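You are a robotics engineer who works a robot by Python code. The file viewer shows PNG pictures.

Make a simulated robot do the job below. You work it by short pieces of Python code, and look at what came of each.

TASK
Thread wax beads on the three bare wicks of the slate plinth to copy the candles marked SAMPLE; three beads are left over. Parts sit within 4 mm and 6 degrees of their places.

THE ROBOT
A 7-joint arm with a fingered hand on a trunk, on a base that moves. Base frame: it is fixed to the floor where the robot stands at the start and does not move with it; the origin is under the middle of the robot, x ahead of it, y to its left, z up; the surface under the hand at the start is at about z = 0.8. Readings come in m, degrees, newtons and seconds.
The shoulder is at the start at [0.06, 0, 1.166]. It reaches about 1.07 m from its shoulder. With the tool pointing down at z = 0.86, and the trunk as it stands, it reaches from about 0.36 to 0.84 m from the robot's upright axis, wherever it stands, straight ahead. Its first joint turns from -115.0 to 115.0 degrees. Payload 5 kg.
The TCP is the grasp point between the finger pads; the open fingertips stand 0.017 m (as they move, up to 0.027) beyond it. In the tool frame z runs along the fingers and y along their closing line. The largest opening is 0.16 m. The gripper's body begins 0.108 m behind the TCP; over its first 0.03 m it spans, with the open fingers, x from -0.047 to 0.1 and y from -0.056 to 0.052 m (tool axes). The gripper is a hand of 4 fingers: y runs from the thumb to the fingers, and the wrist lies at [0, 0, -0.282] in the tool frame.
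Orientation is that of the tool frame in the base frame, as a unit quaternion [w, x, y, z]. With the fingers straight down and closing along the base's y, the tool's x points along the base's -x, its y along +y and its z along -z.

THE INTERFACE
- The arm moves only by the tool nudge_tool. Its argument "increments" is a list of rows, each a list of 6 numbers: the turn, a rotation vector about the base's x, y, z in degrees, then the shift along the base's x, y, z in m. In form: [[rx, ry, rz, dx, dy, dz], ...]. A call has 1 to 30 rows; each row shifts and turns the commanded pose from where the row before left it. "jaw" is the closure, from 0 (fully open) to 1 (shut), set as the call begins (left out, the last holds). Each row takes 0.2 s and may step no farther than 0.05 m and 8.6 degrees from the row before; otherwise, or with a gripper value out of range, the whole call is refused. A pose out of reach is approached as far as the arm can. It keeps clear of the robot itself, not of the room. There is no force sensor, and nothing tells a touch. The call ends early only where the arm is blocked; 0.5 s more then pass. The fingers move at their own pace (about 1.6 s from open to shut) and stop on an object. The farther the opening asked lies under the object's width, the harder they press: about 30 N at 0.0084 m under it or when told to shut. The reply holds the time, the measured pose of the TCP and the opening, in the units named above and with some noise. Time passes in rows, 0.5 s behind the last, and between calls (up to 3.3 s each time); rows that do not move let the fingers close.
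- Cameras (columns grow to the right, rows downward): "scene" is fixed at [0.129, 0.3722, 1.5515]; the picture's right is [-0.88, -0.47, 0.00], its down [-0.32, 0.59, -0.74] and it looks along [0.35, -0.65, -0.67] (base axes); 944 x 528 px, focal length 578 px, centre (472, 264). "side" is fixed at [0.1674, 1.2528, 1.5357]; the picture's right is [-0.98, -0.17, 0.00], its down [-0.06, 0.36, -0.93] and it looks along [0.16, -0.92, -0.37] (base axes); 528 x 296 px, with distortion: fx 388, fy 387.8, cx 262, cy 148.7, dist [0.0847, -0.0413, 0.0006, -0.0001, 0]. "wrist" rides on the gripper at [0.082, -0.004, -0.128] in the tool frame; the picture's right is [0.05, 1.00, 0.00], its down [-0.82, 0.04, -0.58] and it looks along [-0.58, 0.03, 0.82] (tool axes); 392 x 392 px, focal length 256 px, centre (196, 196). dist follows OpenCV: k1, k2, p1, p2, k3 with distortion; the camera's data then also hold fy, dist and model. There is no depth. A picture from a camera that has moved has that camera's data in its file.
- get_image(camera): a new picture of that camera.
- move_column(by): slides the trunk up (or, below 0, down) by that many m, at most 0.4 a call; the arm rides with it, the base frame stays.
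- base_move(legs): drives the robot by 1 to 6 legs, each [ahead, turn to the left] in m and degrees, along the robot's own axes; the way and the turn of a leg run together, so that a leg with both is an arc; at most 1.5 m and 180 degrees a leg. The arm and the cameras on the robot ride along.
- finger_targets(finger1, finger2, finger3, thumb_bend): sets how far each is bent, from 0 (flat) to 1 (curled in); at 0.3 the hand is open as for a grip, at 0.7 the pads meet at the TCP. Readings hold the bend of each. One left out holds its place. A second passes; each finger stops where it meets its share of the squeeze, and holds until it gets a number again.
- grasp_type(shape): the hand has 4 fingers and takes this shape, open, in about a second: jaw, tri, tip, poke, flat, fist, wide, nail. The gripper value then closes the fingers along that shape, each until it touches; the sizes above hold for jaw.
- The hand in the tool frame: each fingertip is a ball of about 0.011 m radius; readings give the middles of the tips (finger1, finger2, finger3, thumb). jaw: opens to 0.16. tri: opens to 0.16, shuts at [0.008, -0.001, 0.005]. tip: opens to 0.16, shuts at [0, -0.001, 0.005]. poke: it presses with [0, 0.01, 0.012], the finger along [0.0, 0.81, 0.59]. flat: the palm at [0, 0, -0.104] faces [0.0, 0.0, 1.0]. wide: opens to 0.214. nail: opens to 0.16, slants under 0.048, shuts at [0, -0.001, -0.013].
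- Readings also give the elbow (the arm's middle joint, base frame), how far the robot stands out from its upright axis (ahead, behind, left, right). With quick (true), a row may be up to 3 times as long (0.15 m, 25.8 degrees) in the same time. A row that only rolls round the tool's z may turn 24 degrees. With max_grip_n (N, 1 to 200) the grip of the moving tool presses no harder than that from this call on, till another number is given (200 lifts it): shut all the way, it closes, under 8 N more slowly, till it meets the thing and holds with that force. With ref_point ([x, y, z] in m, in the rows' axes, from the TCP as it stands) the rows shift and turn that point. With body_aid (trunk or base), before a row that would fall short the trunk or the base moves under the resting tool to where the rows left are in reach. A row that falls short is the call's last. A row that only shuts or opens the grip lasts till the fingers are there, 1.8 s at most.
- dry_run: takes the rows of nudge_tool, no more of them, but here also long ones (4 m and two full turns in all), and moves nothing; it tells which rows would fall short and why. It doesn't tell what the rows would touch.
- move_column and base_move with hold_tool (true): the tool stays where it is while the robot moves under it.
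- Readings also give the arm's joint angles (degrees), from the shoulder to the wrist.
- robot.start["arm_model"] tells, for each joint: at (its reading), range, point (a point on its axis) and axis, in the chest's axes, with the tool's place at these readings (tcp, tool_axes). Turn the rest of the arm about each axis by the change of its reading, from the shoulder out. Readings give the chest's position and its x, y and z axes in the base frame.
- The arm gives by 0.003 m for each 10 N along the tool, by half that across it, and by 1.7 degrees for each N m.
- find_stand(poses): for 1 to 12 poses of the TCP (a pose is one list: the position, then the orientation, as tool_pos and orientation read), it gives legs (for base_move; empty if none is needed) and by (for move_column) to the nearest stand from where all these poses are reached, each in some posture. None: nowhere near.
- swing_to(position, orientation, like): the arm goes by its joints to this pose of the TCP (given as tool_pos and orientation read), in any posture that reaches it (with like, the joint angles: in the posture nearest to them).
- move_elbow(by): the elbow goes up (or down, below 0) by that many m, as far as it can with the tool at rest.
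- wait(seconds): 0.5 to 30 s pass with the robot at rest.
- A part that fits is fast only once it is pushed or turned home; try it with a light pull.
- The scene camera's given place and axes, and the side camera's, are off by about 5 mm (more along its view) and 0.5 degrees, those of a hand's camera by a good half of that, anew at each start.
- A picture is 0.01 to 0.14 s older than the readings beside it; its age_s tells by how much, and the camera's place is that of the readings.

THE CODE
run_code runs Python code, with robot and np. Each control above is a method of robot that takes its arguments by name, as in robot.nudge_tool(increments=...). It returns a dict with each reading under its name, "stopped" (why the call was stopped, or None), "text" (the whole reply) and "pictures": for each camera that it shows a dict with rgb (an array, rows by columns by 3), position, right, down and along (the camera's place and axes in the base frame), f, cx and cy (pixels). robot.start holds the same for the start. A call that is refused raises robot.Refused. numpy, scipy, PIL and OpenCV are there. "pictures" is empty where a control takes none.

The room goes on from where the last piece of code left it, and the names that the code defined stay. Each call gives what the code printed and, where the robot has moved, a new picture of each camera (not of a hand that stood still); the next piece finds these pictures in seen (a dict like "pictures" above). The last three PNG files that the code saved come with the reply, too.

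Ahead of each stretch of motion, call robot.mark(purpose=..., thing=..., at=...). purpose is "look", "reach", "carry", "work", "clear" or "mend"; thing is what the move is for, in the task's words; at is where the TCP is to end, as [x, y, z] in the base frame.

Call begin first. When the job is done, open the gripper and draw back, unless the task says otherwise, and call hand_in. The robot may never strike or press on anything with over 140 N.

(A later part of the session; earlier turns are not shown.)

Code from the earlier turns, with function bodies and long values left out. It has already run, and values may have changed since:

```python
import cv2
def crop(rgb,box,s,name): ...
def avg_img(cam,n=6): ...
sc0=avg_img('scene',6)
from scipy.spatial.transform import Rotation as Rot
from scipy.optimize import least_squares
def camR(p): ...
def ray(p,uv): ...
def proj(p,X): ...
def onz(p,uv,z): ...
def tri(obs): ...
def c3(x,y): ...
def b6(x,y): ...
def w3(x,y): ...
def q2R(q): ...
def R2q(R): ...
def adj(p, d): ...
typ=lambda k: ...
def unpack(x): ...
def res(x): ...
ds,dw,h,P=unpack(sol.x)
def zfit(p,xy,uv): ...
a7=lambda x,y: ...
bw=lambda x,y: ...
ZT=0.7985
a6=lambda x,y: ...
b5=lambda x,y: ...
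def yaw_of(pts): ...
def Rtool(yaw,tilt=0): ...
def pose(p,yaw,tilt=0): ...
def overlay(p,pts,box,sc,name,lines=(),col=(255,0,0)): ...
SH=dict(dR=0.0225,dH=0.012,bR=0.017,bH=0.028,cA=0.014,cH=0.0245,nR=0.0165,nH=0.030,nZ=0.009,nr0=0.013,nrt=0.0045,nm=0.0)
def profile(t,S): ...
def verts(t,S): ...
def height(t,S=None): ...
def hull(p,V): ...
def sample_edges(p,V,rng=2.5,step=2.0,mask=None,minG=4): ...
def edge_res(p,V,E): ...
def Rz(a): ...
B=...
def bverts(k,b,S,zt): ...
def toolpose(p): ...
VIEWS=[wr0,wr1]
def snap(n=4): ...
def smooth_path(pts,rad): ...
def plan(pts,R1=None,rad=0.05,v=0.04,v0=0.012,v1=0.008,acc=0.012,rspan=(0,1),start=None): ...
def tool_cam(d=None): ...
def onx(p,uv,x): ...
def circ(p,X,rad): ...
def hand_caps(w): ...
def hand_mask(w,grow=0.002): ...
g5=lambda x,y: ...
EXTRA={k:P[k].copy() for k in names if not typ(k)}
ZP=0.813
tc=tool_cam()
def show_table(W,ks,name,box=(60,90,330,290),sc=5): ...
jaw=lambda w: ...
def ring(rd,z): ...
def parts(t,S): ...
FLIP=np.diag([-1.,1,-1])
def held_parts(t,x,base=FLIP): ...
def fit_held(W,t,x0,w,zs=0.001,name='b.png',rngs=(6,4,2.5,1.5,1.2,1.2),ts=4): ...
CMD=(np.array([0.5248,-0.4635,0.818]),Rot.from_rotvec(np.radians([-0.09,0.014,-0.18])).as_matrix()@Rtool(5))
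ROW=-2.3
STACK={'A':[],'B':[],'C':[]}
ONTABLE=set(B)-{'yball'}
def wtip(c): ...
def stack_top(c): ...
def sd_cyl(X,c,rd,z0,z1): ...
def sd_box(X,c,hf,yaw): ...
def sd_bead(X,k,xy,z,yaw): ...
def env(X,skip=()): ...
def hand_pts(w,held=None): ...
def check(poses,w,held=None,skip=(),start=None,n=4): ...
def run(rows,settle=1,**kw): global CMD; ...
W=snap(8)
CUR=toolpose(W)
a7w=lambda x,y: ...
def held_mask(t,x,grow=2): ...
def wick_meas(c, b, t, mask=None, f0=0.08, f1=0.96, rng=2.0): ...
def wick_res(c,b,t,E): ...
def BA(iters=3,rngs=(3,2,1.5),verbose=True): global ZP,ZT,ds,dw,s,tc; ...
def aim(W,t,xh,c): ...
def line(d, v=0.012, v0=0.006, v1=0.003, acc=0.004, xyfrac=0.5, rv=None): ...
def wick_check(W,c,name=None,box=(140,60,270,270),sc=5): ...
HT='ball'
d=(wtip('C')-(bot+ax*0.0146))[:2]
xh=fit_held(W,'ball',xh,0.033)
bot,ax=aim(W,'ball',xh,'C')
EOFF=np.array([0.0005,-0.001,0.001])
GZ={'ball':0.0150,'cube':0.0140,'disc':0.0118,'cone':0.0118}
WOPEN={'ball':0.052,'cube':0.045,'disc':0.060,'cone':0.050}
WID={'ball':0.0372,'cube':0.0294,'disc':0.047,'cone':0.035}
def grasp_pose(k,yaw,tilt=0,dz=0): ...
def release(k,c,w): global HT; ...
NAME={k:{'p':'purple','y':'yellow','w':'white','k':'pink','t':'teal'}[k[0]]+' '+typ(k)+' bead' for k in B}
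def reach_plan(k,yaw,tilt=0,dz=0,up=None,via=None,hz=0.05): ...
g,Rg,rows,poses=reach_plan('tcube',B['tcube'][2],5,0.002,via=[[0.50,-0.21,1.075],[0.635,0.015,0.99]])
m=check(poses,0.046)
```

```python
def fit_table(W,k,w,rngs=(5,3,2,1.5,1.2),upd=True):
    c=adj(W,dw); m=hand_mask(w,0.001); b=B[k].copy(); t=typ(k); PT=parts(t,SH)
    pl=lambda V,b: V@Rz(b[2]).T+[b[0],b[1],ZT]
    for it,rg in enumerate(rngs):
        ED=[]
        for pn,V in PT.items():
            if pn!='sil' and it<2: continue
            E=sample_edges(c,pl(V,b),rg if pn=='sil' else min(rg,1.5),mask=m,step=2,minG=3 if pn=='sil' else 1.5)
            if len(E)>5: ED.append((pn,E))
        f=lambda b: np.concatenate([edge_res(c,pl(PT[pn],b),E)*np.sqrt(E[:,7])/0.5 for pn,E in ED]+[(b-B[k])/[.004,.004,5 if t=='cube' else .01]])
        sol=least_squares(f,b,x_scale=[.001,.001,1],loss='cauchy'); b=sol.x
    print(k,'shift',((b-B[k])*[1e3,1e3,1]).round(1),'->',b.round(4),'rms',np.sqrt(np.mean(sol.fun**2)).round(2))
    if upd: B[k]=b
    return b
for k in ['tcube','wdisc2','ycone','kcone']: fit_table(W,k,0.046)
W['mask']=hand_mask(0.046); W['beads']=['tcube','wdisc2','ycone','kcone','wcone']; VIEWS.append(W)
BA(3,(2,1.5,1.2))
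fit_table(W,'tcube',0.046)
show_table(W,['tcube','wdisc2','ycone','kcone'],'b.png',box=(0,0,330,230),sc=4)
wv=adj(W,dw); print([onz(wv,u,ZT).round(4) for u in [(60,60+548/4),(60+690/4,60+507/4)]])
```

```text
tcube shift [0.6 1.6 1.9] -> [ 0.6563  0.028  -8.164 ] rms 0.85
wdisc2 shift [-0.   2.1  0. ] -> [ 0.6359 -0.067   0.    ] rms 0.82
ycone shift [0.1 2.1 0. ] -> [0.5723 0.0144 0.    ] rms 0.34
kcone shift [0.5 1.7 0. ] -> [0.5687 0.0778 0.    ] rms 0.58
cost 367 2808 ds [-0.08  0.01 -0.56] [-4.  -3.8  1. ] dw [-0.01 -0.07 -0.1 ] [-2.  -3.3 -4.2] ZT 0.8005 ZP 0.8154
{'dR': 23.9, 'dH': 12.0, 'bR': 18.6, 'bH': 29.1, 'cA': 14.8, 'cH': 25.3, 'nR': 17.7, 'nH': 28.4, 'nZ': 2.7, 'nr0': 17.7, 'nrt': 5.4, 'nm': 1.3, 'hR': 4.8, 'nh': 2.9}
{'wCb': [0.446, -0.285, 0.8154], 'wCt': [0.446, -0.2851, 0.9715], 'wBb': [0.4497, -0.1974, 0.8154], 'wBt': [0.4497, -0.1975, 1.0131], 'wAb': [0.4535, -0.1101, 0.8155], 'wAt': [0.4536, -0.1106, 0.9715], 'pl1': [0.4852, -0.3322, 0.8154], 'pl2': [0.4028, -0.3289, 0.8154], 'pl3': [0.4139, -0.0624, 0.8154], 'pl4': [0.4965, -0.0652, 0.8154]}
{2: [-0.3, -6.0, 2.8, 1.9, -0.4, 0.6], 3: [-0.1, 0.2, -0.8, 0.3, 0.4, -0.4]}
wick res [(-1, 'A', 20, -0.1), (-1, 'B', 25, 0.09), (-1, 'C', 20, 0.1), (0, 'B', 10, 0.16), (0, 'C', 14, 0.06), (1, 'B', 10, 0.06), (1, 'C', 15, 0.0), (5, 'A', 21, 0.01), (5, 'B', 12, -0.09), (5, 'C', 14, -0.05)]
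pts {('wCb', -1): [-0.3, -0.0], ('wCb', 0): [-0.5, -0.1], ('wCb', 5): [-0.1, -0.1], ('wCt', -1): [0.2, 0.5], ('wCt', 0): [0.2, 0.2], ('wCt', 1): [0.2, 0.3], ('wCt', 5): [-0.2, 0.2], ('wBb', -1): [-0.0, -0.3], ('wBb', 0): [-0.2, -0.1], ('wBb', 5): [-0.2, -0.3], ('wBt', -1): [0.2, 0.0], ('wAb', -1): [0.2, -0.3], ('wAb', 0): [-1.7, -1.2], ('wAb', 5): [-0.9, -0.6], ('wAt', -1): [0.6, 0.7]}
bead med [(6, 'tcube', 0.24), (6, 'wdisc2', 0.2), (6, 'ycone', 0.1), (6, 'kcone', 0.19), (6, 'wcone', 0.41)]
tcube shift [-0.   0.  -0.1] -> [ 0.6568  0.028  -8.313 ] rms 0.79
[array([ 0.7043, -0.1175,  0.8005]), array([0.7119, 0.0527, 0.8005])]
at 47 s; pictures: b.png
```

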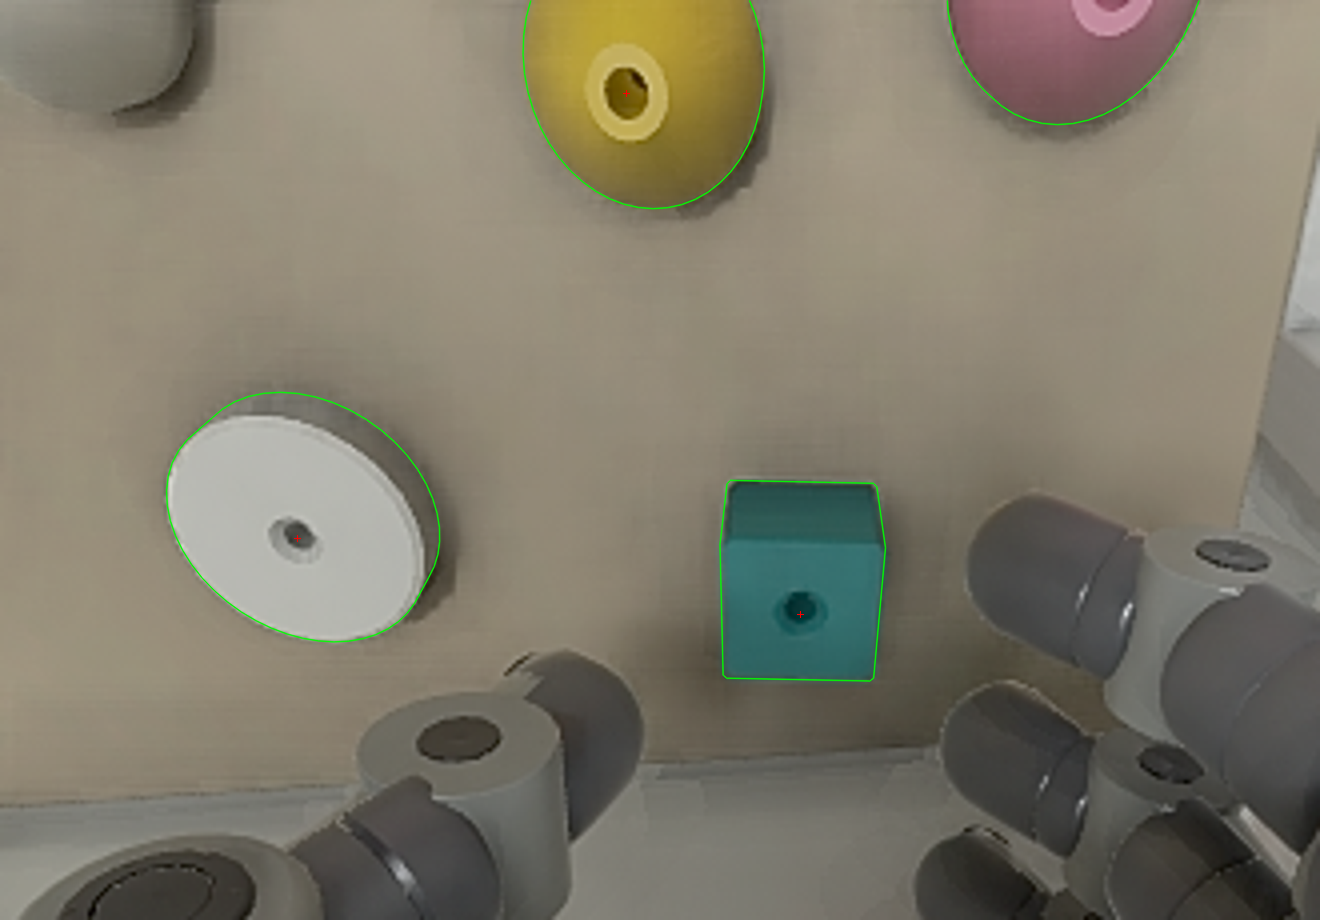

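```python
def descend(k,yaw,tilt=0,dz=0,**kw):
    g,R=grasp_pose(k,yaw,tilt,dz); d=g-CUR[0]; rv=np.degrees(Rot.from_matrix(R@CUR[1].T).as_rotvec())
    rows=line(d,v=0.018,v0=0.009,v1=0.004,acc=0.006,xyfrac=0.55,rv=rv)
    r=run(rows,settle=0,**kw); p,R=CUR
    print('bead in tool mm',(R.T@(np.r_[B[k][:2],ZT+height(typ(k))/2]-p)*1e3).round(1),'lowest tips over table mm',[round(float((p+R@t)[2]-rd-ZT)*1e3,1) for t,rd in zip(np.array(r['fingertips']),[.011,.011,.011,.013])])
def grip(k,under=0.008,N=6):
    global xh,HT,HK,HW,XG
    t=typ(k); r=run(np.zeros((1,6)),settle=0,jaw=jaw(WID[t]-under),max_grip_n=N); p,R=CUR; HT=t; HK=k; HW=WID[t]-0.004
    mid=R.T@(np.r_[B[k][:2],ZT+height(t)/2]-p); mid[1]=0.0005
    rv=Rot.from_matrix(R.T@Rz(B[k][2] if t=='cube' else np.degrees(np.arctan2(-R[0,1],R[1,1])))@FLIP.T).as_rotvec()
    xh=fit_held(W,t,np.r_[mid,rv],HW,zs=0.0005); XG=xh.copy(); ONTABLE.discard(k)
    print('before closing mm',(mid*1e3).round(1),np.degrees(rv).round(1))
descend('tcube',B['tcube'][2],5,0.002); grip('tcube')
```

```text
t 48.7 tcp [0.658  0.0291 0.8245] err mm [1.4 0.9 2.2] eul [ 0.34 -4.72 -8.4 ] w 0.0455 q [-16.6, 59.1, 37.0, 85.4, -62.2, 55.1, -44.7] 
 tips [[0.0302, 0.0324, 0.0066], [-0.0001, 0.034, 0.006], [-0.0298, 0.033, 0.0061], [0.0002, -0.0356, 0.0039]]
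 vs cmd mm [1.  0.7 1.6] deg [ 0.27  0.01 -0.19]
bead in tool mm [ 1.9 -1.4 11.2] lowest tips over table mm [4.1, 7.2, 9.5, 6.9]
t 49.7 tcp [0.6582 0.0293 0.8245] err mm [0.3 0.1 0. ] eul [ 0.35 -4.74 -8.38] w 0.0262 q [-16.6, 59.1, 37.0, 85.4, -62.2, 55.1, -44.7] 
 tips [[0.0302, 0.0207, 0.0061], [0.0002, 0.0262, 0.0065], [-0.0298, 0.0203, 0.0058], [0.0003, -0.0239, 0.0035]]
 vs cmd mm [1.3 0.9 1.6] deg [ 0.28 -0.02 -0.17]
held cube mid mm [ 1.51  1.03 10.08] rot deg [2.2 4.  0. ] rms 0.75 150
before closing mm [ 2.2  0.5 11.2] [ 0.3  4.7 -0.1]
at 50 s; pictures: scene, wrist, side, b.png
```

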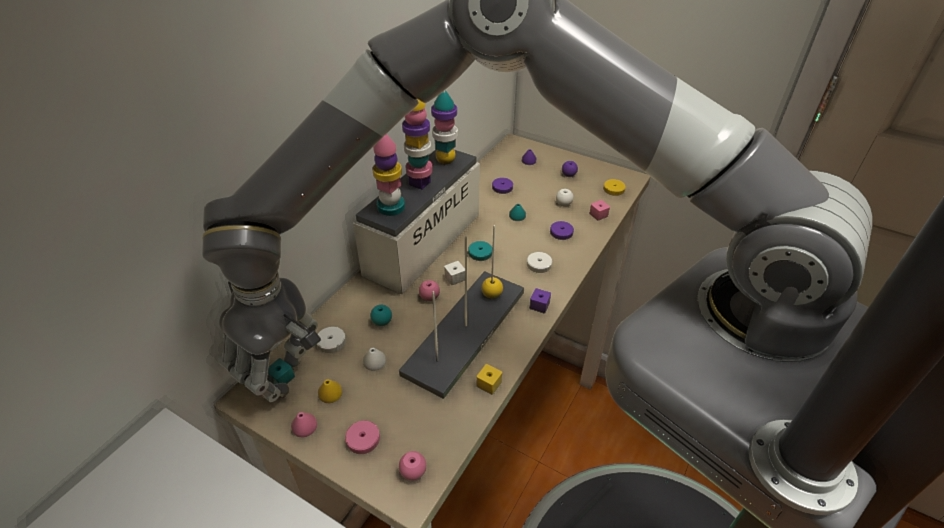

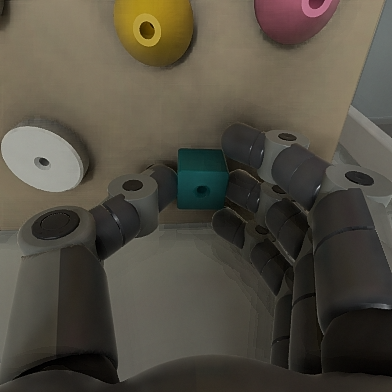

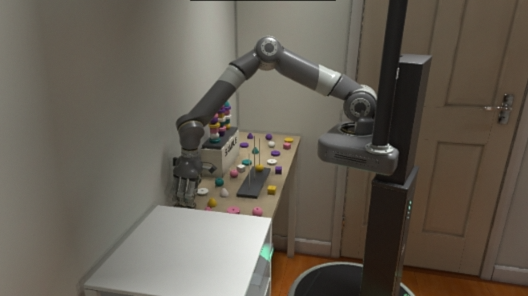

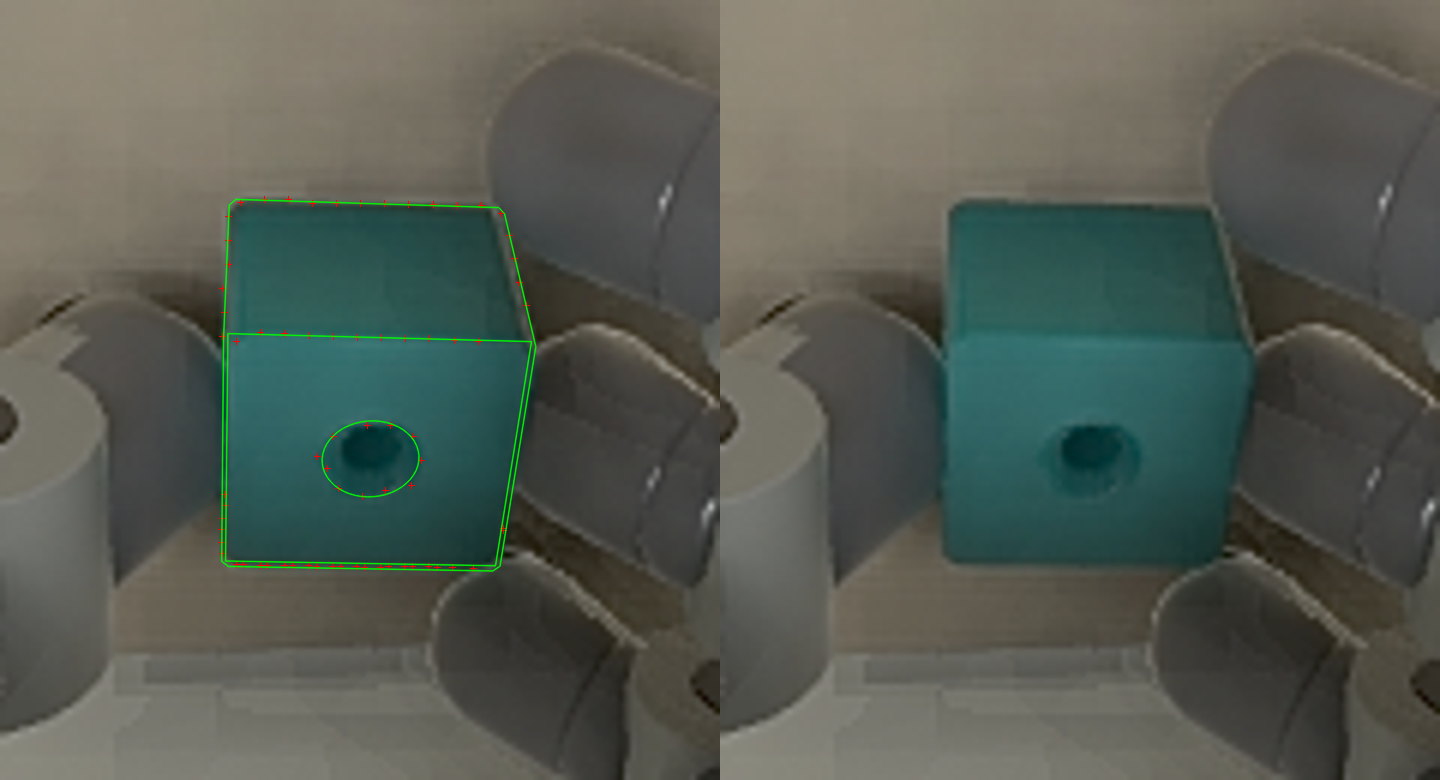

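```python
_verts0=verts
def verts(t,S):
    if t=='cube':
        a,H=S['cA'],S['cH']; b=0.0011
        return np.array([(sx*(a-b*(k!=0)),sy*(a-b*(k!=1)),H/2+sz*(H/2-b*(k!=2))) for sz in(-1,1) for sx in(-1,1) for sy in(-1,1) for k in (0,1,2)])
    return _verts0(t,S)
_parts0=parts
def parts(t,S):
    o=_parts0(t,S)
    if t=='cube': a=S['cA']-0.0005; H=S['cH']-0.0005; o['top']=np.array([(a,a,H),(-a,a,H),(-a,-a,H),(a,-a,H)])
    return o
BA(3,(1.5,1.2,1.2),verbose=False); print({k:round(float(v)*1e3,1) for k,v in SH.items()},ZT,wtip('C'))
xh=fit_held(W,'cube',xh,HW,zs=0.0007)
def bead_R(): return Rot.from_rotvec(xh[3:6]).as_matrix()@FLIP
def thread_R(yaw):
    # tool orientation that stands the held bead upright; for a cube also square to the plinth
    Rb=bead_R()
    if HT=='cube': return Rz(ROW)@Rb.T
    ax=Rb[:,2]; v=np.cross(ax,[0,0,-1]); Rc=Rot.from_rotvec(v*np.arcsin(np.linalg.norm(v))/max(np.linalg.norm(v),1e-9)).as_matrix()
    return Rtool(yaw)@Rc
def carry_plan(c,yaw,via,gap=0.012,lift=0.06,top=None):
    R=thread_R(yaw); hov=wtip(c)+[0,0,gap+height(HT)/2]-R@xh[:3]-EOFF; p0=CMD[0]
    top=top or hov[2]+0.04
    pts=[p0+[0,0,lift]]+[np.array(v) for v in via]+[np.r_[hov[:2],top],hov]
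    rows,poses=plan(pts,R,rad=[0.05]+[0.08]*len(via)+[0.035],v=0.04,v0=0.006,v1=0.004,acc=0.008,start=CMD,rspan=(0.15,0.88))
    return hov,rows,poses
PL0={k:v.copy() for k,v in EXTRA.items()}
def fit_plinth(W,name=None):
    c=adj(W,dw); m=hand_mask(HW+0.004 if HT else 0.05)|(held_mask(HT,xh,3) if HT else False); cen=PL0['wBb']
    m=m.astype(np.uint8)
    for k in 'ABC':
        z=ZP
        for b in STACK[k]:
            hv,uv=hull(c,verts(typ(b),SH)*[1.1,1.1,1]+np.r_[wtip(k)[:2],z]); cv2.fillConvexPoly(m,uv[hv].astype(np.int32),1); z+=height(typ(b))
    m=m>0; mv=lambda X,x: (X-cen)@Rz(x[2]).T+cen+[x[0],x[1],0]; x=np.zeros(3)
    V=np.array([PL0['pl%d'%i] for i in(1,2,3,4)]); V=np.vstack([V,V-[0,0,ZP-ZT]])
    for rg in(3,1.5):
        E=sample_edges(c,mv(V,x),rg,mask=m,step=5); WK=[]
        for k in 'ABC':
            b=PL0['w%sb'%k]; t=PL0['w%st'%k]; b=b+(t-b)*(stack_top(k)-ZP)/(t[2]-ZP); Ek=wick_meas(c,mv(b,x),mv(t,x),m,f0=0.12)
            if len(Ek): WK.append((b,t,Ek))
        f=lambda x: np.concatenate([edge_res(c,mv(V,x),E)*np.sqrt(E[:,7])/0.7]+[wick_res(c,mv(b,x),mv(t,x),Ek)/0.4 for b,t,Ek in WK]+[x/[.003,.003,1]])
        x=least_squares(f,x,x_scale=[.001,.001,.3],loss='cauchy').x
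    print('plinth shift mm,deg',(x*[1e3,1e3,1]).round(2),'n',len(E),[len(e[2]) for e in WK],'tips',{k:((mv(PL0['w%st'%k],x)-PL0['w%st'%k])[:2]*1e3).round(1).tolist() for k in 'ABC'})
    return x
hov,rows,poses=carry_plan('C',ROW,[[0.57,-0.08,1.02]],top=1.065)
m=check(poses,HW,HK)
if m>0.002:
    robot.mark(purpose='carry',thing=NAME[HK]+' to the right wick',at=[float(hov[0]),float(hov[1]),0.876])
    r=run(rows); xh=fit_held(W,HT,xh,HW,zs=0.0007); bot,ax=aim(W,HT,xh,'C'); fit_plinth(W)
```

```text
{'dR': 23.9, 'dH': 12.0, 'bR': 18.6, 'bH': 29.2, 'cA': 14.9, 'cH': 26.2, 'nR': 17.7, 'nH': 28.4, 'nZ': 2.7, 'nr0': 17.7, 'nrt': 5.4, 'nm': 1.3, 'hR': 4.9, 'nh': 2.9} 0.8003068936549679 [ 0.44606674 -0.28507367  0.97137172]
held cube mid mm [2.04 1.07 9.41] rot deg [2.4 3.8 0. ] rms 0.62 149
clear mm: [('wall', 8, 1), ('wickC', 10, 19), ('wickB', 20, 14), ('kcone', 35, 1)] of 19 rows
t 53.9 tcp [ 0.4463 -0.2865  1.005 ] err mm [-1.9 -1.7 -1.6] eul [ 2.51 -3.61 -2.45] w 0.0236 q [54.3, 15.8, 64.2, 128.6, -29.7, 49.3, -99.5] 
 tips [[0.0297, 0.0204, 0.0046], [-0.0004, 0.0249, 0.0055], [-0.0304, 0.0203, 0.0044], [0.0004, -0.0252, 0.0037]]
 vs cmd mm [-0.6 -0.9  0.1] deg [ 0.11  0.14 -0.07]
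held cube mid mm [1.99 0.44 9.73] rot deg [1.9 3.9 0.6] rms 0.62 144
bottom hole minus wick tip mm [-1.16 -0.32 10.73] bead axis lean deg [ 0.2 -0.7]
plinth shift mm,deg [-0.57 -1.44  0.04] n 101 [20, 13, 7] tips {'A': [-0.6, -1.4], 'B': [-0.6, -1.4], 'C': [-0.5, -1.4]}
at 54 s; pictures: scene, wrist, side, b.png
```

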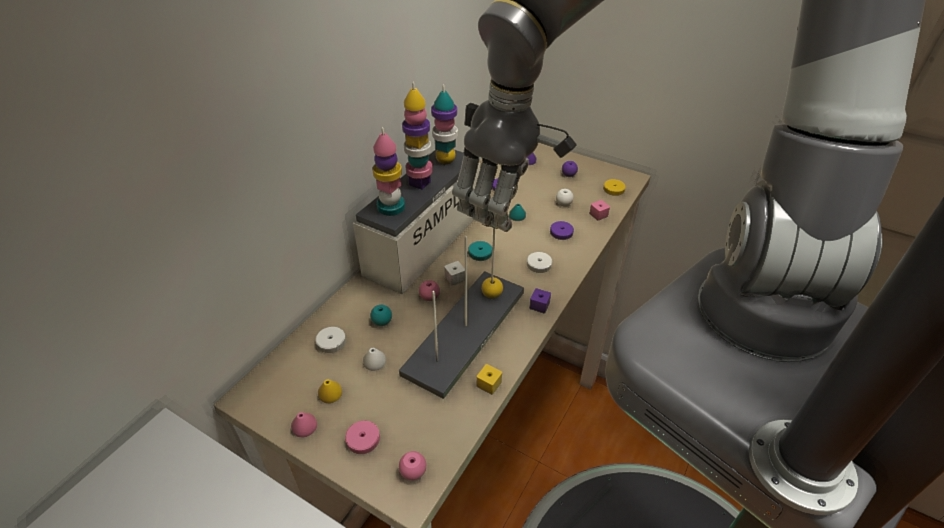

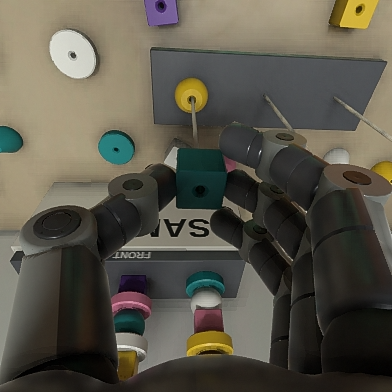

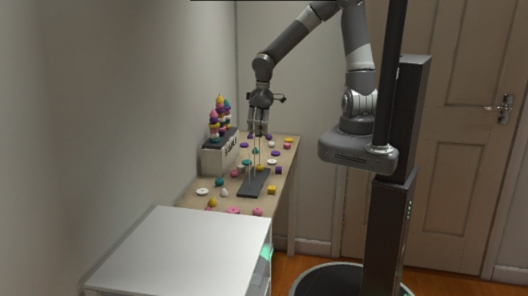

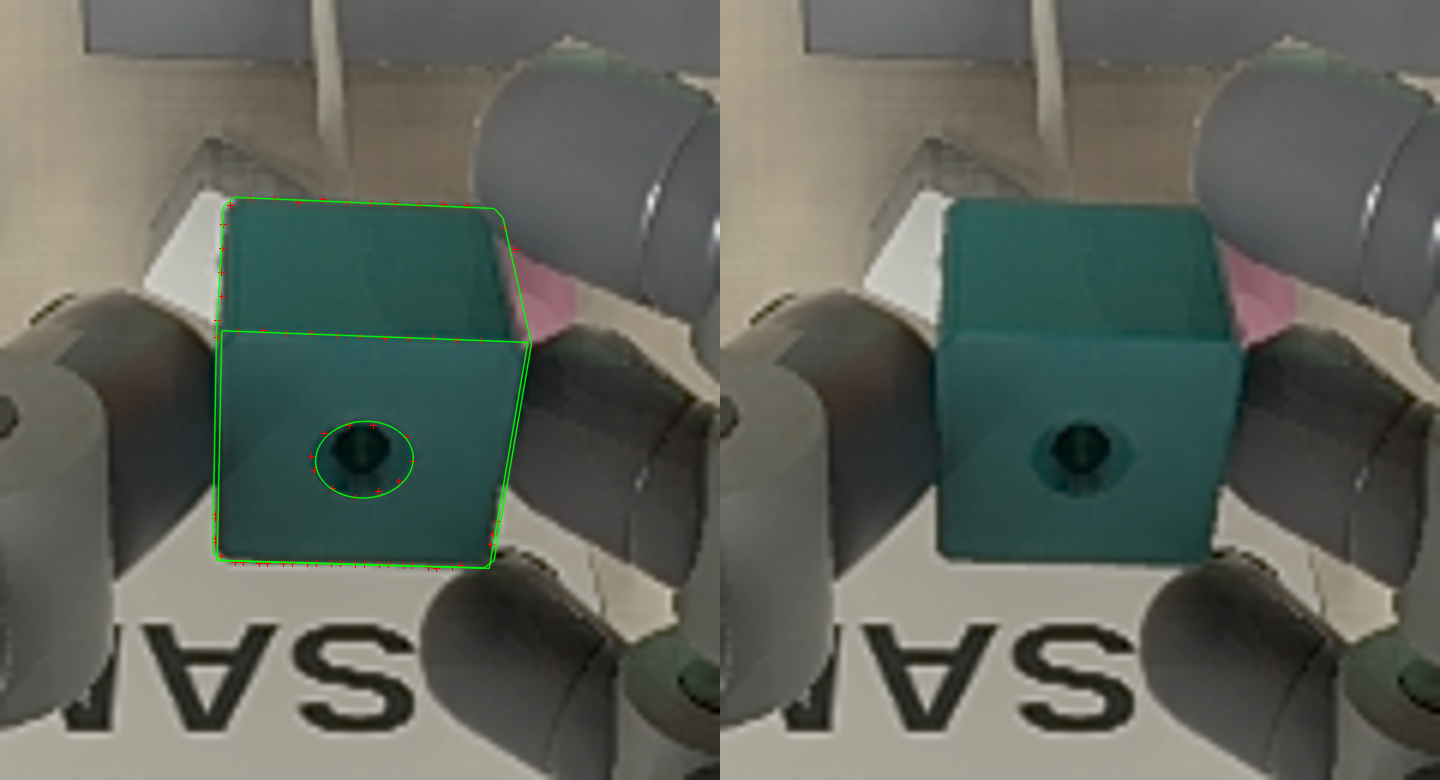

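```python
def scene_check(verbose=True):
    global SC
    SC=avg_img('scene',4); c=adj(SC,ds); V=np.array([PL0['pl%d'%i] for i in(1,2,3,4)]); V=np.vstack([V,V-[0,0,ZP-ZT]])
    a=sc0['rgb'][330:400,395:470].mean(2).astype(np.float32); b=SC['rgb'][330:400,395:470].mean(2).astype(np.float32)
    wm=np.eye(2,3,dtype=np.float32); cc,wm=cv2.findTransformECC(a,b,wm,cv2.MOTION_TRANSLATION,(3,100,1e-6),None,3)
    print('scene: plinth near end shift px',wm[:,2].round(2),round(cc,3))
scene_check()
def locate(W,name=None):
    # true camera pose from the things on the table
    m=hand_mask(HW+0.004 if HT else 0.05)|(held_mask(HT,xh,3) if HT else False); c=adj(W,dw); m0=m.astype(np.uint8); m=m0.copy()
    for k in 'ABC':
        z=ZP
        for b in STACK[k]:
            hv,uv=hull(c,verts(typ(b),SH)*[1.15,1.15,1]+np.r_[wtip(k)[:2],z]); cv2.fillConvexPoly(m,uv[hv].astype(np.int32),1); z+=height(typ(b))
    m=m>0; x=np.zeros(6); V=np.array([EXTRA['pl%d'%i] for i in(1,2,3,4)]); V=np.vstack([V,V-[0,0,ZP-ZT]])
    Vs={'plinth':V}; Vs.update({k:bverts(k,B[k],SH,ZT) for k in ONTABLE})
    for rg in(3,1.5,1.2):
        c=adj(W,dw+x); ED=[]; WK=[]
        for k,V in Vs.items():
            if np.min((V-c['position'])@c['along'])<0.05: continue
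            E=sample_edges(c,V,rg,mask=m,step=5 if k=='plinth' else 3)
            if len(E)>6: ED.append((k,V,E))
        for k in 'ABC':
            b=EXTRA['w%sb'%k]; t=wtip(k); b=b+(t-b)*(stack_top(k)-ZP)/(t[2]-ZP)
            if np.min((np.array([b,t])-c['position'])@c['along'])<0.05 or t[2]-b[2]<0.025: continue
            Ek=wick_meas(c,b,t,m,f0=0.12)
            if len(Ek)>2: WK.append((k,b,t,Ek))
        def f(x):
            c=adj(W,dw+x)
            return np.concatenate([edge_res(c,V,E)*np.sqrt(E[:,7])/0.7 for k,V,E in ED]+[wick_res(c,b,t,Ek)/0.35 for k,b,t,Ek in WK]+[x/[.002,.002,.002,.0005,.0005,.0005]])
        x=least_squares(f,x,x_scale=.001,loss='cauchy').x
    c=adj(W,dw+x); c0=adj(W,dw)
    print('cam fix deg',np.degrees(x[:3]).round(2),'mm',(x[3:]*1e3).round(1),'| res',{k:round(float(np.median(np.abs(edge_res(c,V,E)))),2) for k,V,E in ED},{k:round(float(np.median(wick_res(c,b,t,E))),2) for k,b,t,E in WK})
    R=camR(c).T@camR(tc); p=c['position']-R@tc['position']
    print(' true tcp minus reported mm',((p-toolpose(W)[0])*1e3).round(1))
    return p,R
TP=locate(W)
for v in (VIEWS[5],): 
    HT0,HW0,xh0=HT,HW,xh; st=STACK['C']; STACK['C']=[]; locate(v); STACK['C']=st
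Wp=W; r=robot.wait(seconds=0.5); W=snap(); CUR=toolpose(W); print(toolpose(Wp)[0],CUR[0]); TP=locate(W)
```

```text
scene: plinth near end shift px [-0.18  0.02] 0.975
cam fix deg [-0.07 -0.15  0.07] mm [ 1.7 -0.  -0.4] | res {'plinth': 0.44, 'tcone': 0.09, 'pcube': 0.32, 'ycube': 0.22, 'wdisc1': 0.24, 'tdisc': 0.11, 'wcone': 0.48, 'wcube': 0.36} {'A': 0.03, 'B': -0.11, 'C': 0.38}
 true tcp minus reported mm [-0.1  1.3  0.5]
cam fix deg [ 0.    0.01 -0.01] mm [ 0.  -0.1  0.1] | res {'plinth': 0.52, 'tcone': 0.12, 'pcube': 0.23, 'ycube': 0.16, 'wdisc1': 0.17, 'pdisc1': 0.07, 'tdisc': 0.13, 'wcube': 0.26, 'pdisc2': 0.18} {'A': 0.1, 'B': -0.0, 'C': 0.19}
 true tcp minus reported mm [ 0.   0.1 -0.1]
[ 0.44630191 -0.28646133  1.00501066] [ 0.44630119 -0.28626286  1.00527922]
cam fix deg [-0.11 -0.15  0.1 ] mm [ 1.1  0.1 -0.6] | res {'plinth': 0.46, 'tcone': 0.11, 'pcube': 0.31, 'ycube': 0.2, 'wdisc1': 0.2, 'tdisc': 0.08, 'wcone': 0.55, 'wcube': 0.29} {'A': 0.04, 'B': -0.01, 'C': 0.13}
 true tcp minus reported mm [-0.1  0.6  0.7]
at 54 s; pictures: scene, wrist, side
```

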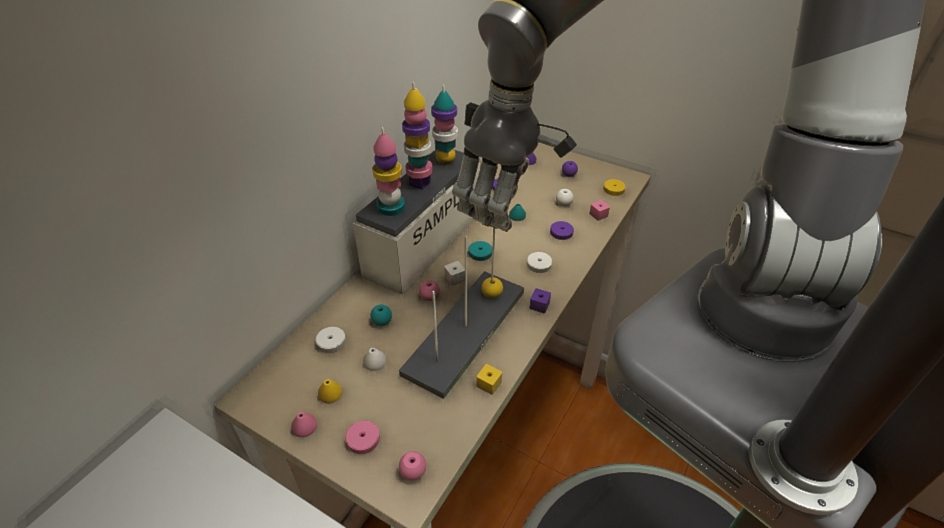

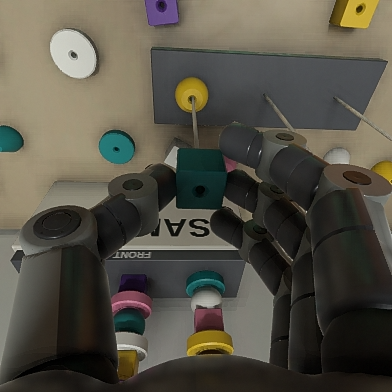

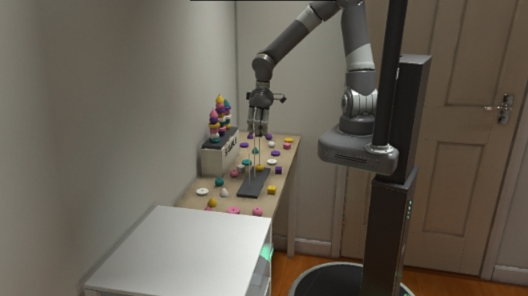

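```python
ESLOW=np.array([0.0007,-0.0011,0.0012])
def aim2(c,P_=None):
    p,R=P_ or TP; Rb=R@bead_R(); ax=Rb[:,2]; mid=p+R@xh[:3]; bot=mid-ax*height(HT)/2
    print('AIM bottom-tip mm',((bot-wtip(c))*1e3).round(1),'mid',((mid-wtip(c))[:2]*1e3).round(1),'lean',np.degrees(ax[:2]).round(1),'yaw-row',round(float(np.degrees(np.arctan2(Rb[1,0],Rb[0,0]))-ROW),1) if HT=='cube' else '')
    return bot,mid,ax,Rb
def enter(c,k_h=0.6,fixrot=True,through=0.008):
    global xh,TP
    bot,mid,ax,Rb=aim2(c); p,R=TP
    rv=np.zeros(3)
    if fixrot:
        rv=np.cross(ax,[0,0,1])
        if HT=='cube': rv[2]=np.radians(ROW)-np.arctan2(Rb[1,0],Rb[0,0])
        if np.degrees(np.linalg.norm(rv))<1.2: rv*=0
    dR=Rot.from_rotvec(rv).as_matrix(); q=p+dR@((bot+mid)/2-p)
    d=(wtip(c)-q)[:2]-k_h*(ESLOW-(CUR[0]-CMD[0]))[:2]
    gap=bot[2]-wtip(c)[2]; H=height(HT)
    n1=2 if gap<0.012 else 3
    st=[(gap-0.002)/n1]*n1; rem=0.002+H+through; seq=[0.003,0.004,0.006]; 
    rest=rem-sum(seq); n=int(np.ceil(rest/0.0075)); seq+= [rest/n]*n
    rows=np.zeros((n1+len(seq),6)); rows[:,5]=-np.array(st+seq); rows[:n1,3:5]=d/n1; rows[:n1,:3]=np.degrees(rv)/n1
    print('corr mm',(d*1e3).round(1),'rot',np.degrees(rv).round(1))
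    x0=xh.copy(); run(rows); xh=fit_held(W,HT,xh,HW,zs=0.0007); TP=locate(W); aim2(c)
    print('moved in hand mm',((xh-x0)[:3]*1e3).round(1),'deg',np.degrees((xh-x0)[3:]).round(1))
xh=fit_held(W,HT,xh,HW,zs=0.0007)
enter('C')
```

```text
held cube mid mm [1.99 0.49 9.71] rot deg [1.9 3.9 0.6] rms 0.61 144
AIM bottom-tip mm [-1.2  0.5 11.7] mid [-1.2  0.4] lean [ 0.1 -0.6] yaw-row -0.9
corr mm [ 0.4 -0.2] rot [-0. -0.  0.]
t 56.5 tcp [ 0.4478 -0.2865  0.9599] err mm [ 1.1 -0.1  0.6] eul [ 2.5  -3.61 -2.43] w 0.0237 q [46.4, 21.7, 56.5, 130.3, -36.4, 42.7, -90.6] 
 tips [[0.0297, 0.0204, 0.0046], [0.0006, 0.0251, 0.0068], [-0.0304, 0.0203, 0.0044], [0.0007, -0.0242, 0.0048]]
 vs cmd mm [ 0.5 -0.7  0.9] deg [ 0.11  0.13 -0.05]
held cube mid mm [1.99 0.85 9.7 ] rot deg [1.3 2.9 0.4] rms 0.61 145
cam fix deg [ 0.01 -0.07  0.15] mm [ 0.5  0.3 -1.7] | res {'plinth': 0.53, 'pcube': 0.38, 'ycube': 0.13, 'wdisc1': 0.2, 'tdisc': 0.09} {'A': -0.03, 'B': -0.09, 'C': 0.18}
 true tcp minus reported mm [-0.9  0.2  1.5]
AIM bottom-tip mm [ -0.3   0.4 -32.8] mid [-0.5  0.1] lean [-0.7 -1.2] yaw-row -0.6
moved in hand mm [-0.   0.4 -0. ] deg [-0.6 -1.  -0.2]
at 57 s; pictures: scene, wrist, side, b.png
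```

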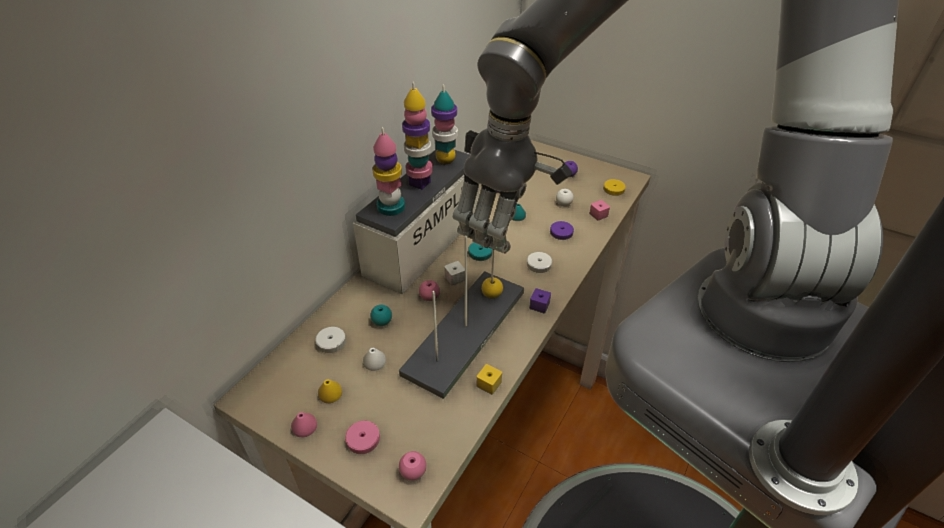

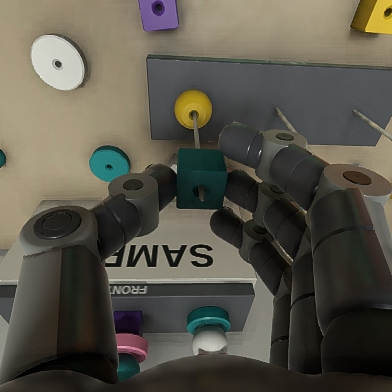

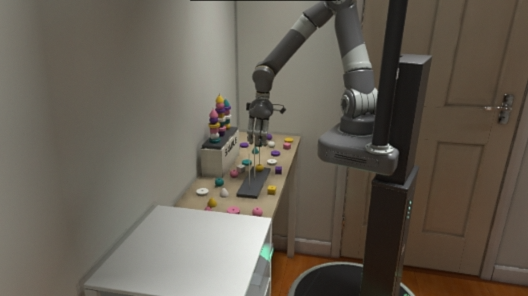

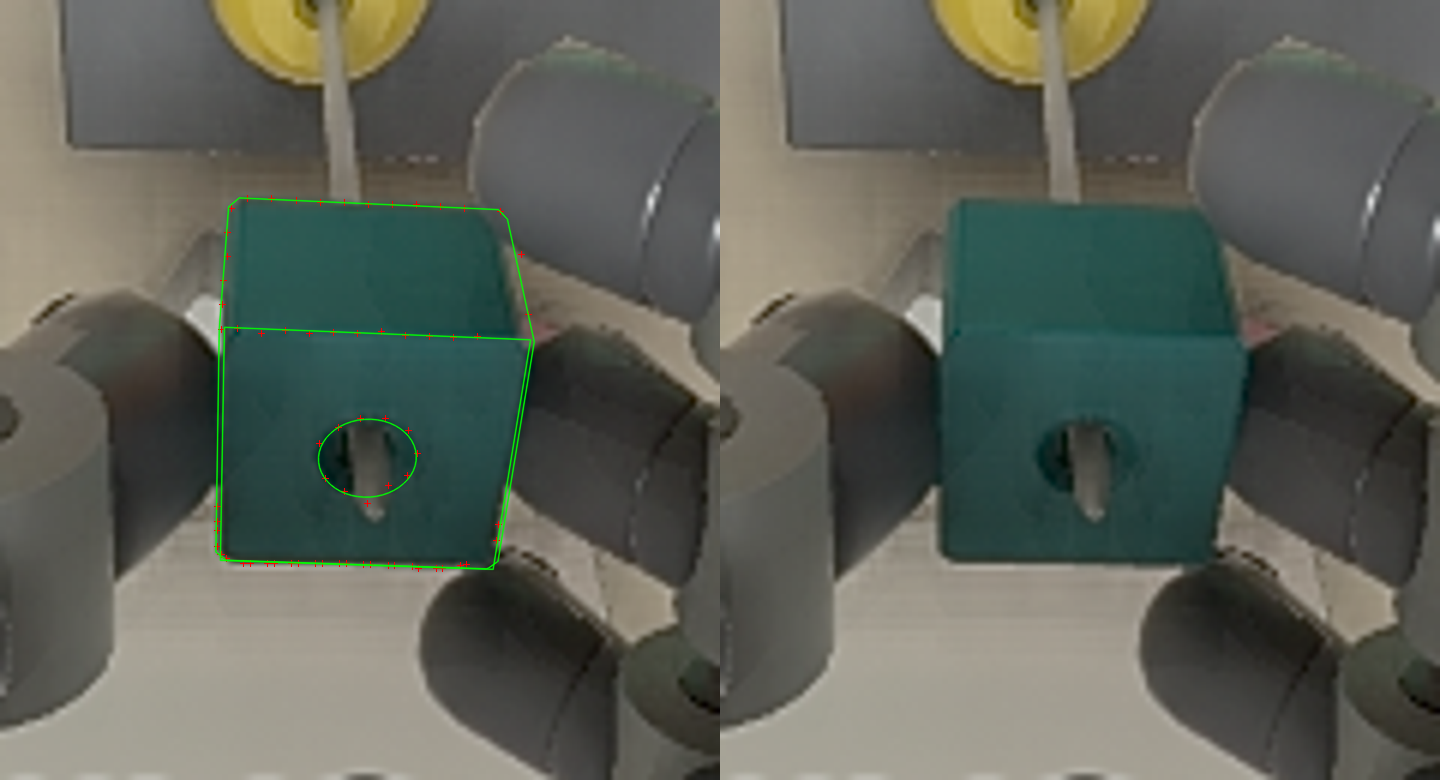

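```python
def lower(c,extra=0.0005,lim=0.099,dxy=None):
    global xh,TP
    bot,mid,ax,Rb=aim2(c); p=(TP[0]+CUR[0])/2
    d1=stack_top(c)+extra-(bot[2]+(p-TP[0])[2]); d2=wtip(c)[2]-lim-p[2]; dz=max(d1,d2)
    d=(wtip(c)-mid-(p-TP[0]))[:2]*0.7 if dxy is None else np.array(dxy)
    print('down mm',round(dz*1e3,1),'left to slide',round((dz-d1)*1e3,1))
    rows=line([*d,dz],v=0.015,v0=0.007,v1=0.003,acc=0.004,xyfrac=0.3)
    x0=xh.copy(); run(rows); xh=fit_held(W,HT,xh,HW,zs=0.0007); TP=locate(W); bot,mid,ax,Rb=aim2(c)
    print('gap to stack mm',round((bot[2]-stack_top(c))*1e3,1),'moved in hand mm',((xh-x0)[:3]*1e3).round(1),'deg',np.degrees((xh-x0)[3:]).round(1))
lower('C')
```

```text
AIM bottom-tip mm [ -0.3   0.4 -32.8] mid [-0.5  0.1] lean [-0.7 -1.2] yaw-row -0.6
down mm -88.3 left to slide 4.4
t 58.8 tcp [ 0.4479 -0.2867  0.8718] err mm [ 0.1 -0.2  0.2] eul [ 2.44 -3.7  -2.45] w 0.0231 q [32.1, 31.7, 40.5, 131.6, -48.6, 30.0, -74.2] 
 tips [[0.0298, 0.0193, 0.0049], [-0.0004, 0.0251, 0.0056], [-0.0299, 0.0191, 0.005], [0.0007, -0.0242, 0.0048]]
 vs cmd mm [ 0.6 -0.9  1.1] deg [ 0.04  0.05 -0.07]
held cube mid mm [2.3  1.23 9.2 ] rot deg [1.3 2.2 0.9] rms 0.61 142
cam fix deg [ 0.45 -0.07  0.24] mm [ 0.4  2.4 -1.7] | res {'plinth': 0.39, 'pcube': 0.68, 'wdisc1': 0.2, 'tdisc': 0.21, 'wcube': 0.23} {'C': -0.02}
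 true tcp minus reported mm [-0.2  0.1  2. ]
AIM bottom-tip mm [   0.2    0.5 -119.8] mid [-0.   0.2] lean [-1.1 -1.2] yaw-row -1.2
gap to stack mm 6.9 moved in hand mm [ 0.3  0.4 -0.5] deg [ 0.  -0.8  0.4]
at 59 s; pictures: scene, wrist, side, b.png
```

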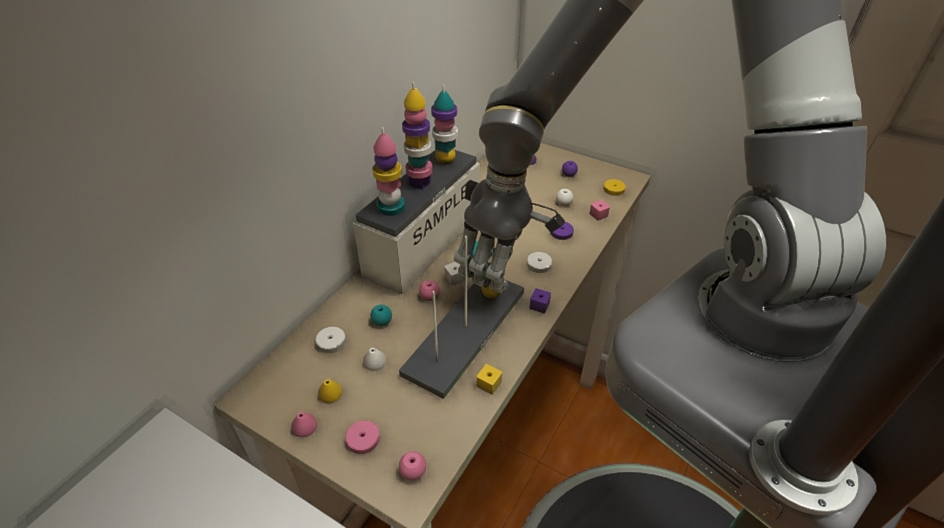

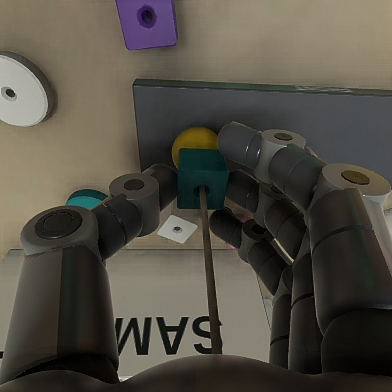

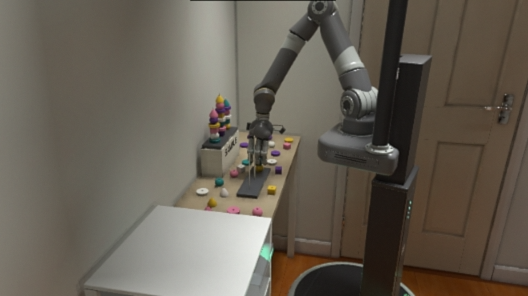

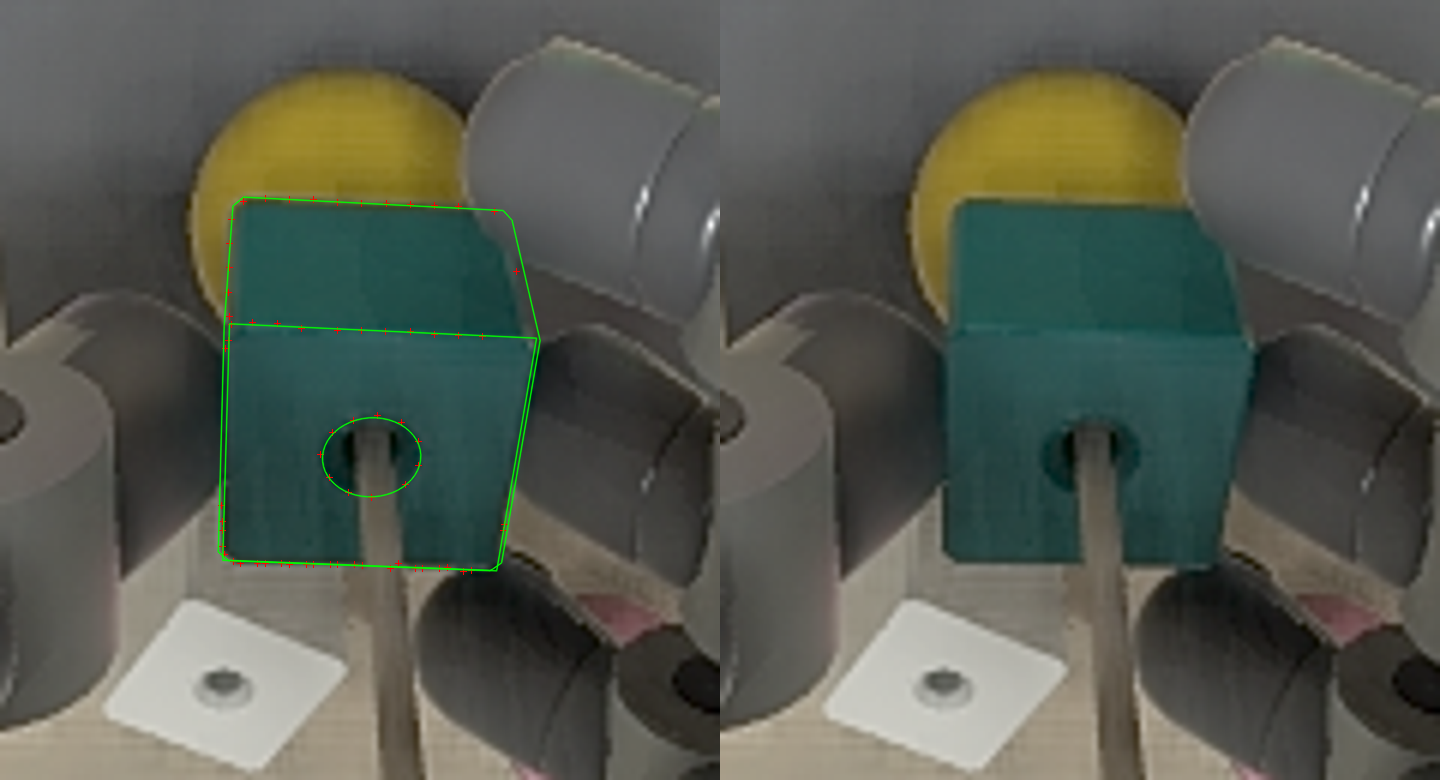

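```python
def fit_placed(W,c,w,i=-1,name=None):
    # height and heading of a bead on its wick
    k=STACK[c][i]; t=typ(k); cam=adj(W,dw); m=hand_mask(w,0.001); PT=parts(t,SH); idx=i%len(STACK[c]); z0=ZP+sum(height(typ(b)) for b in STACK[c][:idx])
    x0=np.r_[wtip(c)[:2],z0,ROW]; x=x0.copy(); pl=lambda V,x: V@Rz(x[3]).T+x[:3]
    for it,rg in enumerate((5,3,2,1.5,1.2)):
        ED=[]
        for pn,V in PT.items():
            if pn=='hole' or (pn!='sil' and it<2): continue
            E=sample_edges(cam,pl(V,x),rg if pn=='sil' else min(rg,1.5),mask=m,step=2,minG=3 if pn=='sil' else 1.5)
            if len(E)>5: ED.append((pn,E))
        f=lambda x: np.concatenate([edge_res(cam,pl(PT[pn],x),E)*np.sqrt(E[:,7])/0.5 for pn,E in ED]+[(x-x0)/[.001,.001,.002,8 if t=='cube' else .01]])
        sol=least_squares(f,x,x_scale=[.001,.001,.001,1],loss='cauchy'); x=sol.x
    print('placed',k,'off mm,deg',((x-x0)*[1e3,1e3,1e3,1]).round(1),'rms',np.sqrt(np.mean(sol.fun**2)).round(2))
    if name:
        L=[]
        for V in PT.values(): hv,uv=hull(cam,pl(V,x)); L.append(uv[hv])
        W2=dict(W); W2['rgb']=(255*(W['rgb']/255.)**0.7).astype(np.uint8); overlay(W2,[],(120,90,280,260),4,name,L)
def next_bead(c,k2,yaw,tilt=0,dz=0,via=None,up=None,wrel=None,go=True):
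    global Wrel
    k=HK; w2=WOPEN[typ(k2)]; wrel=wrel or max(WID[typ(k)]+0.009,w2 if w2<WID[typ(k)]+0.025 else 0)
    STACK[c].append(k)
    g,Rg,rows,poses=reach_plan(k2,yaw,tilt,dz,via=via,up=up)
    m=check(poses,max(w2,wrel),skip=[c+':'+k]); m2=check([(g,Rg)],w2,start=poses[-1],skip=[k2]); STACK[c].pop()
    if min(m,m2)<0.003 or not go: print('NOT MOVING'); return False
    release(k,c,wrel); Wrel=W; fit_placed(W,c,wrel,name='a.png')
    robot.mark(purpose='reach',thing=NAME[k2],at=[float(v) for v in g])
    run(rows,**({'jaw':jaw(w2)} if abs(w2-wrel)>0.003 else {})); fit_table(W,k2,w2); show_table(W,[k2],'b.png',box=(80,60,320,260),sc=4)
    return True
next_bead('C','wdisc1',ROW,up=1.025,via=[[0.415,-0.40,1.0]],wrel=0.042)
```

```text
clear mm: [('wickC', 6, 1), ('wickB', 12, 1), ('C:yball', 25, 1), ('plinth', 38, 1)] of 13 rows
clear mm: [('pcube', 20, 1), ('plinth', 25, 1), ('pdisc1', 31, 1), ('C:tcube', 38, 1)] of 1 rows
 vs cmd mm [ 0.7 -1.   1.2] deg [ 0.04  0.03 -0.08]
placed tcube off mm,deg [ 0.2 -0.1  2.4 -1.2] rms 0.89
t 63.0 tcp [ 0.4067 -0.4141  0.8689] err mm [-2.4 -0.5  0.7] eul [-0.04  0.   -2.38] w 0.059 q [47.1, 34.6, 39.9, 126.9, -52.1, 37.8, -92.2] 
 tips [[0.0296, 0.0396, 0.0066], [-0.0003, 0.0398, 0.0073], [-0.0305, 0.0397, 0.0055], [-0.0005, -0.0425, 0.0028]]
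 vs cmd mm [-1.7 -1.6  2. ] deg [-0.04  0.   -0.08]
wdisc1 shift [-0.2 -1.4  0. ] -> [ 0.4084 -0.4152  0.    ] rms 0.98
at 63 s; pictures: scene, wrist, side, a.png, b.png
```

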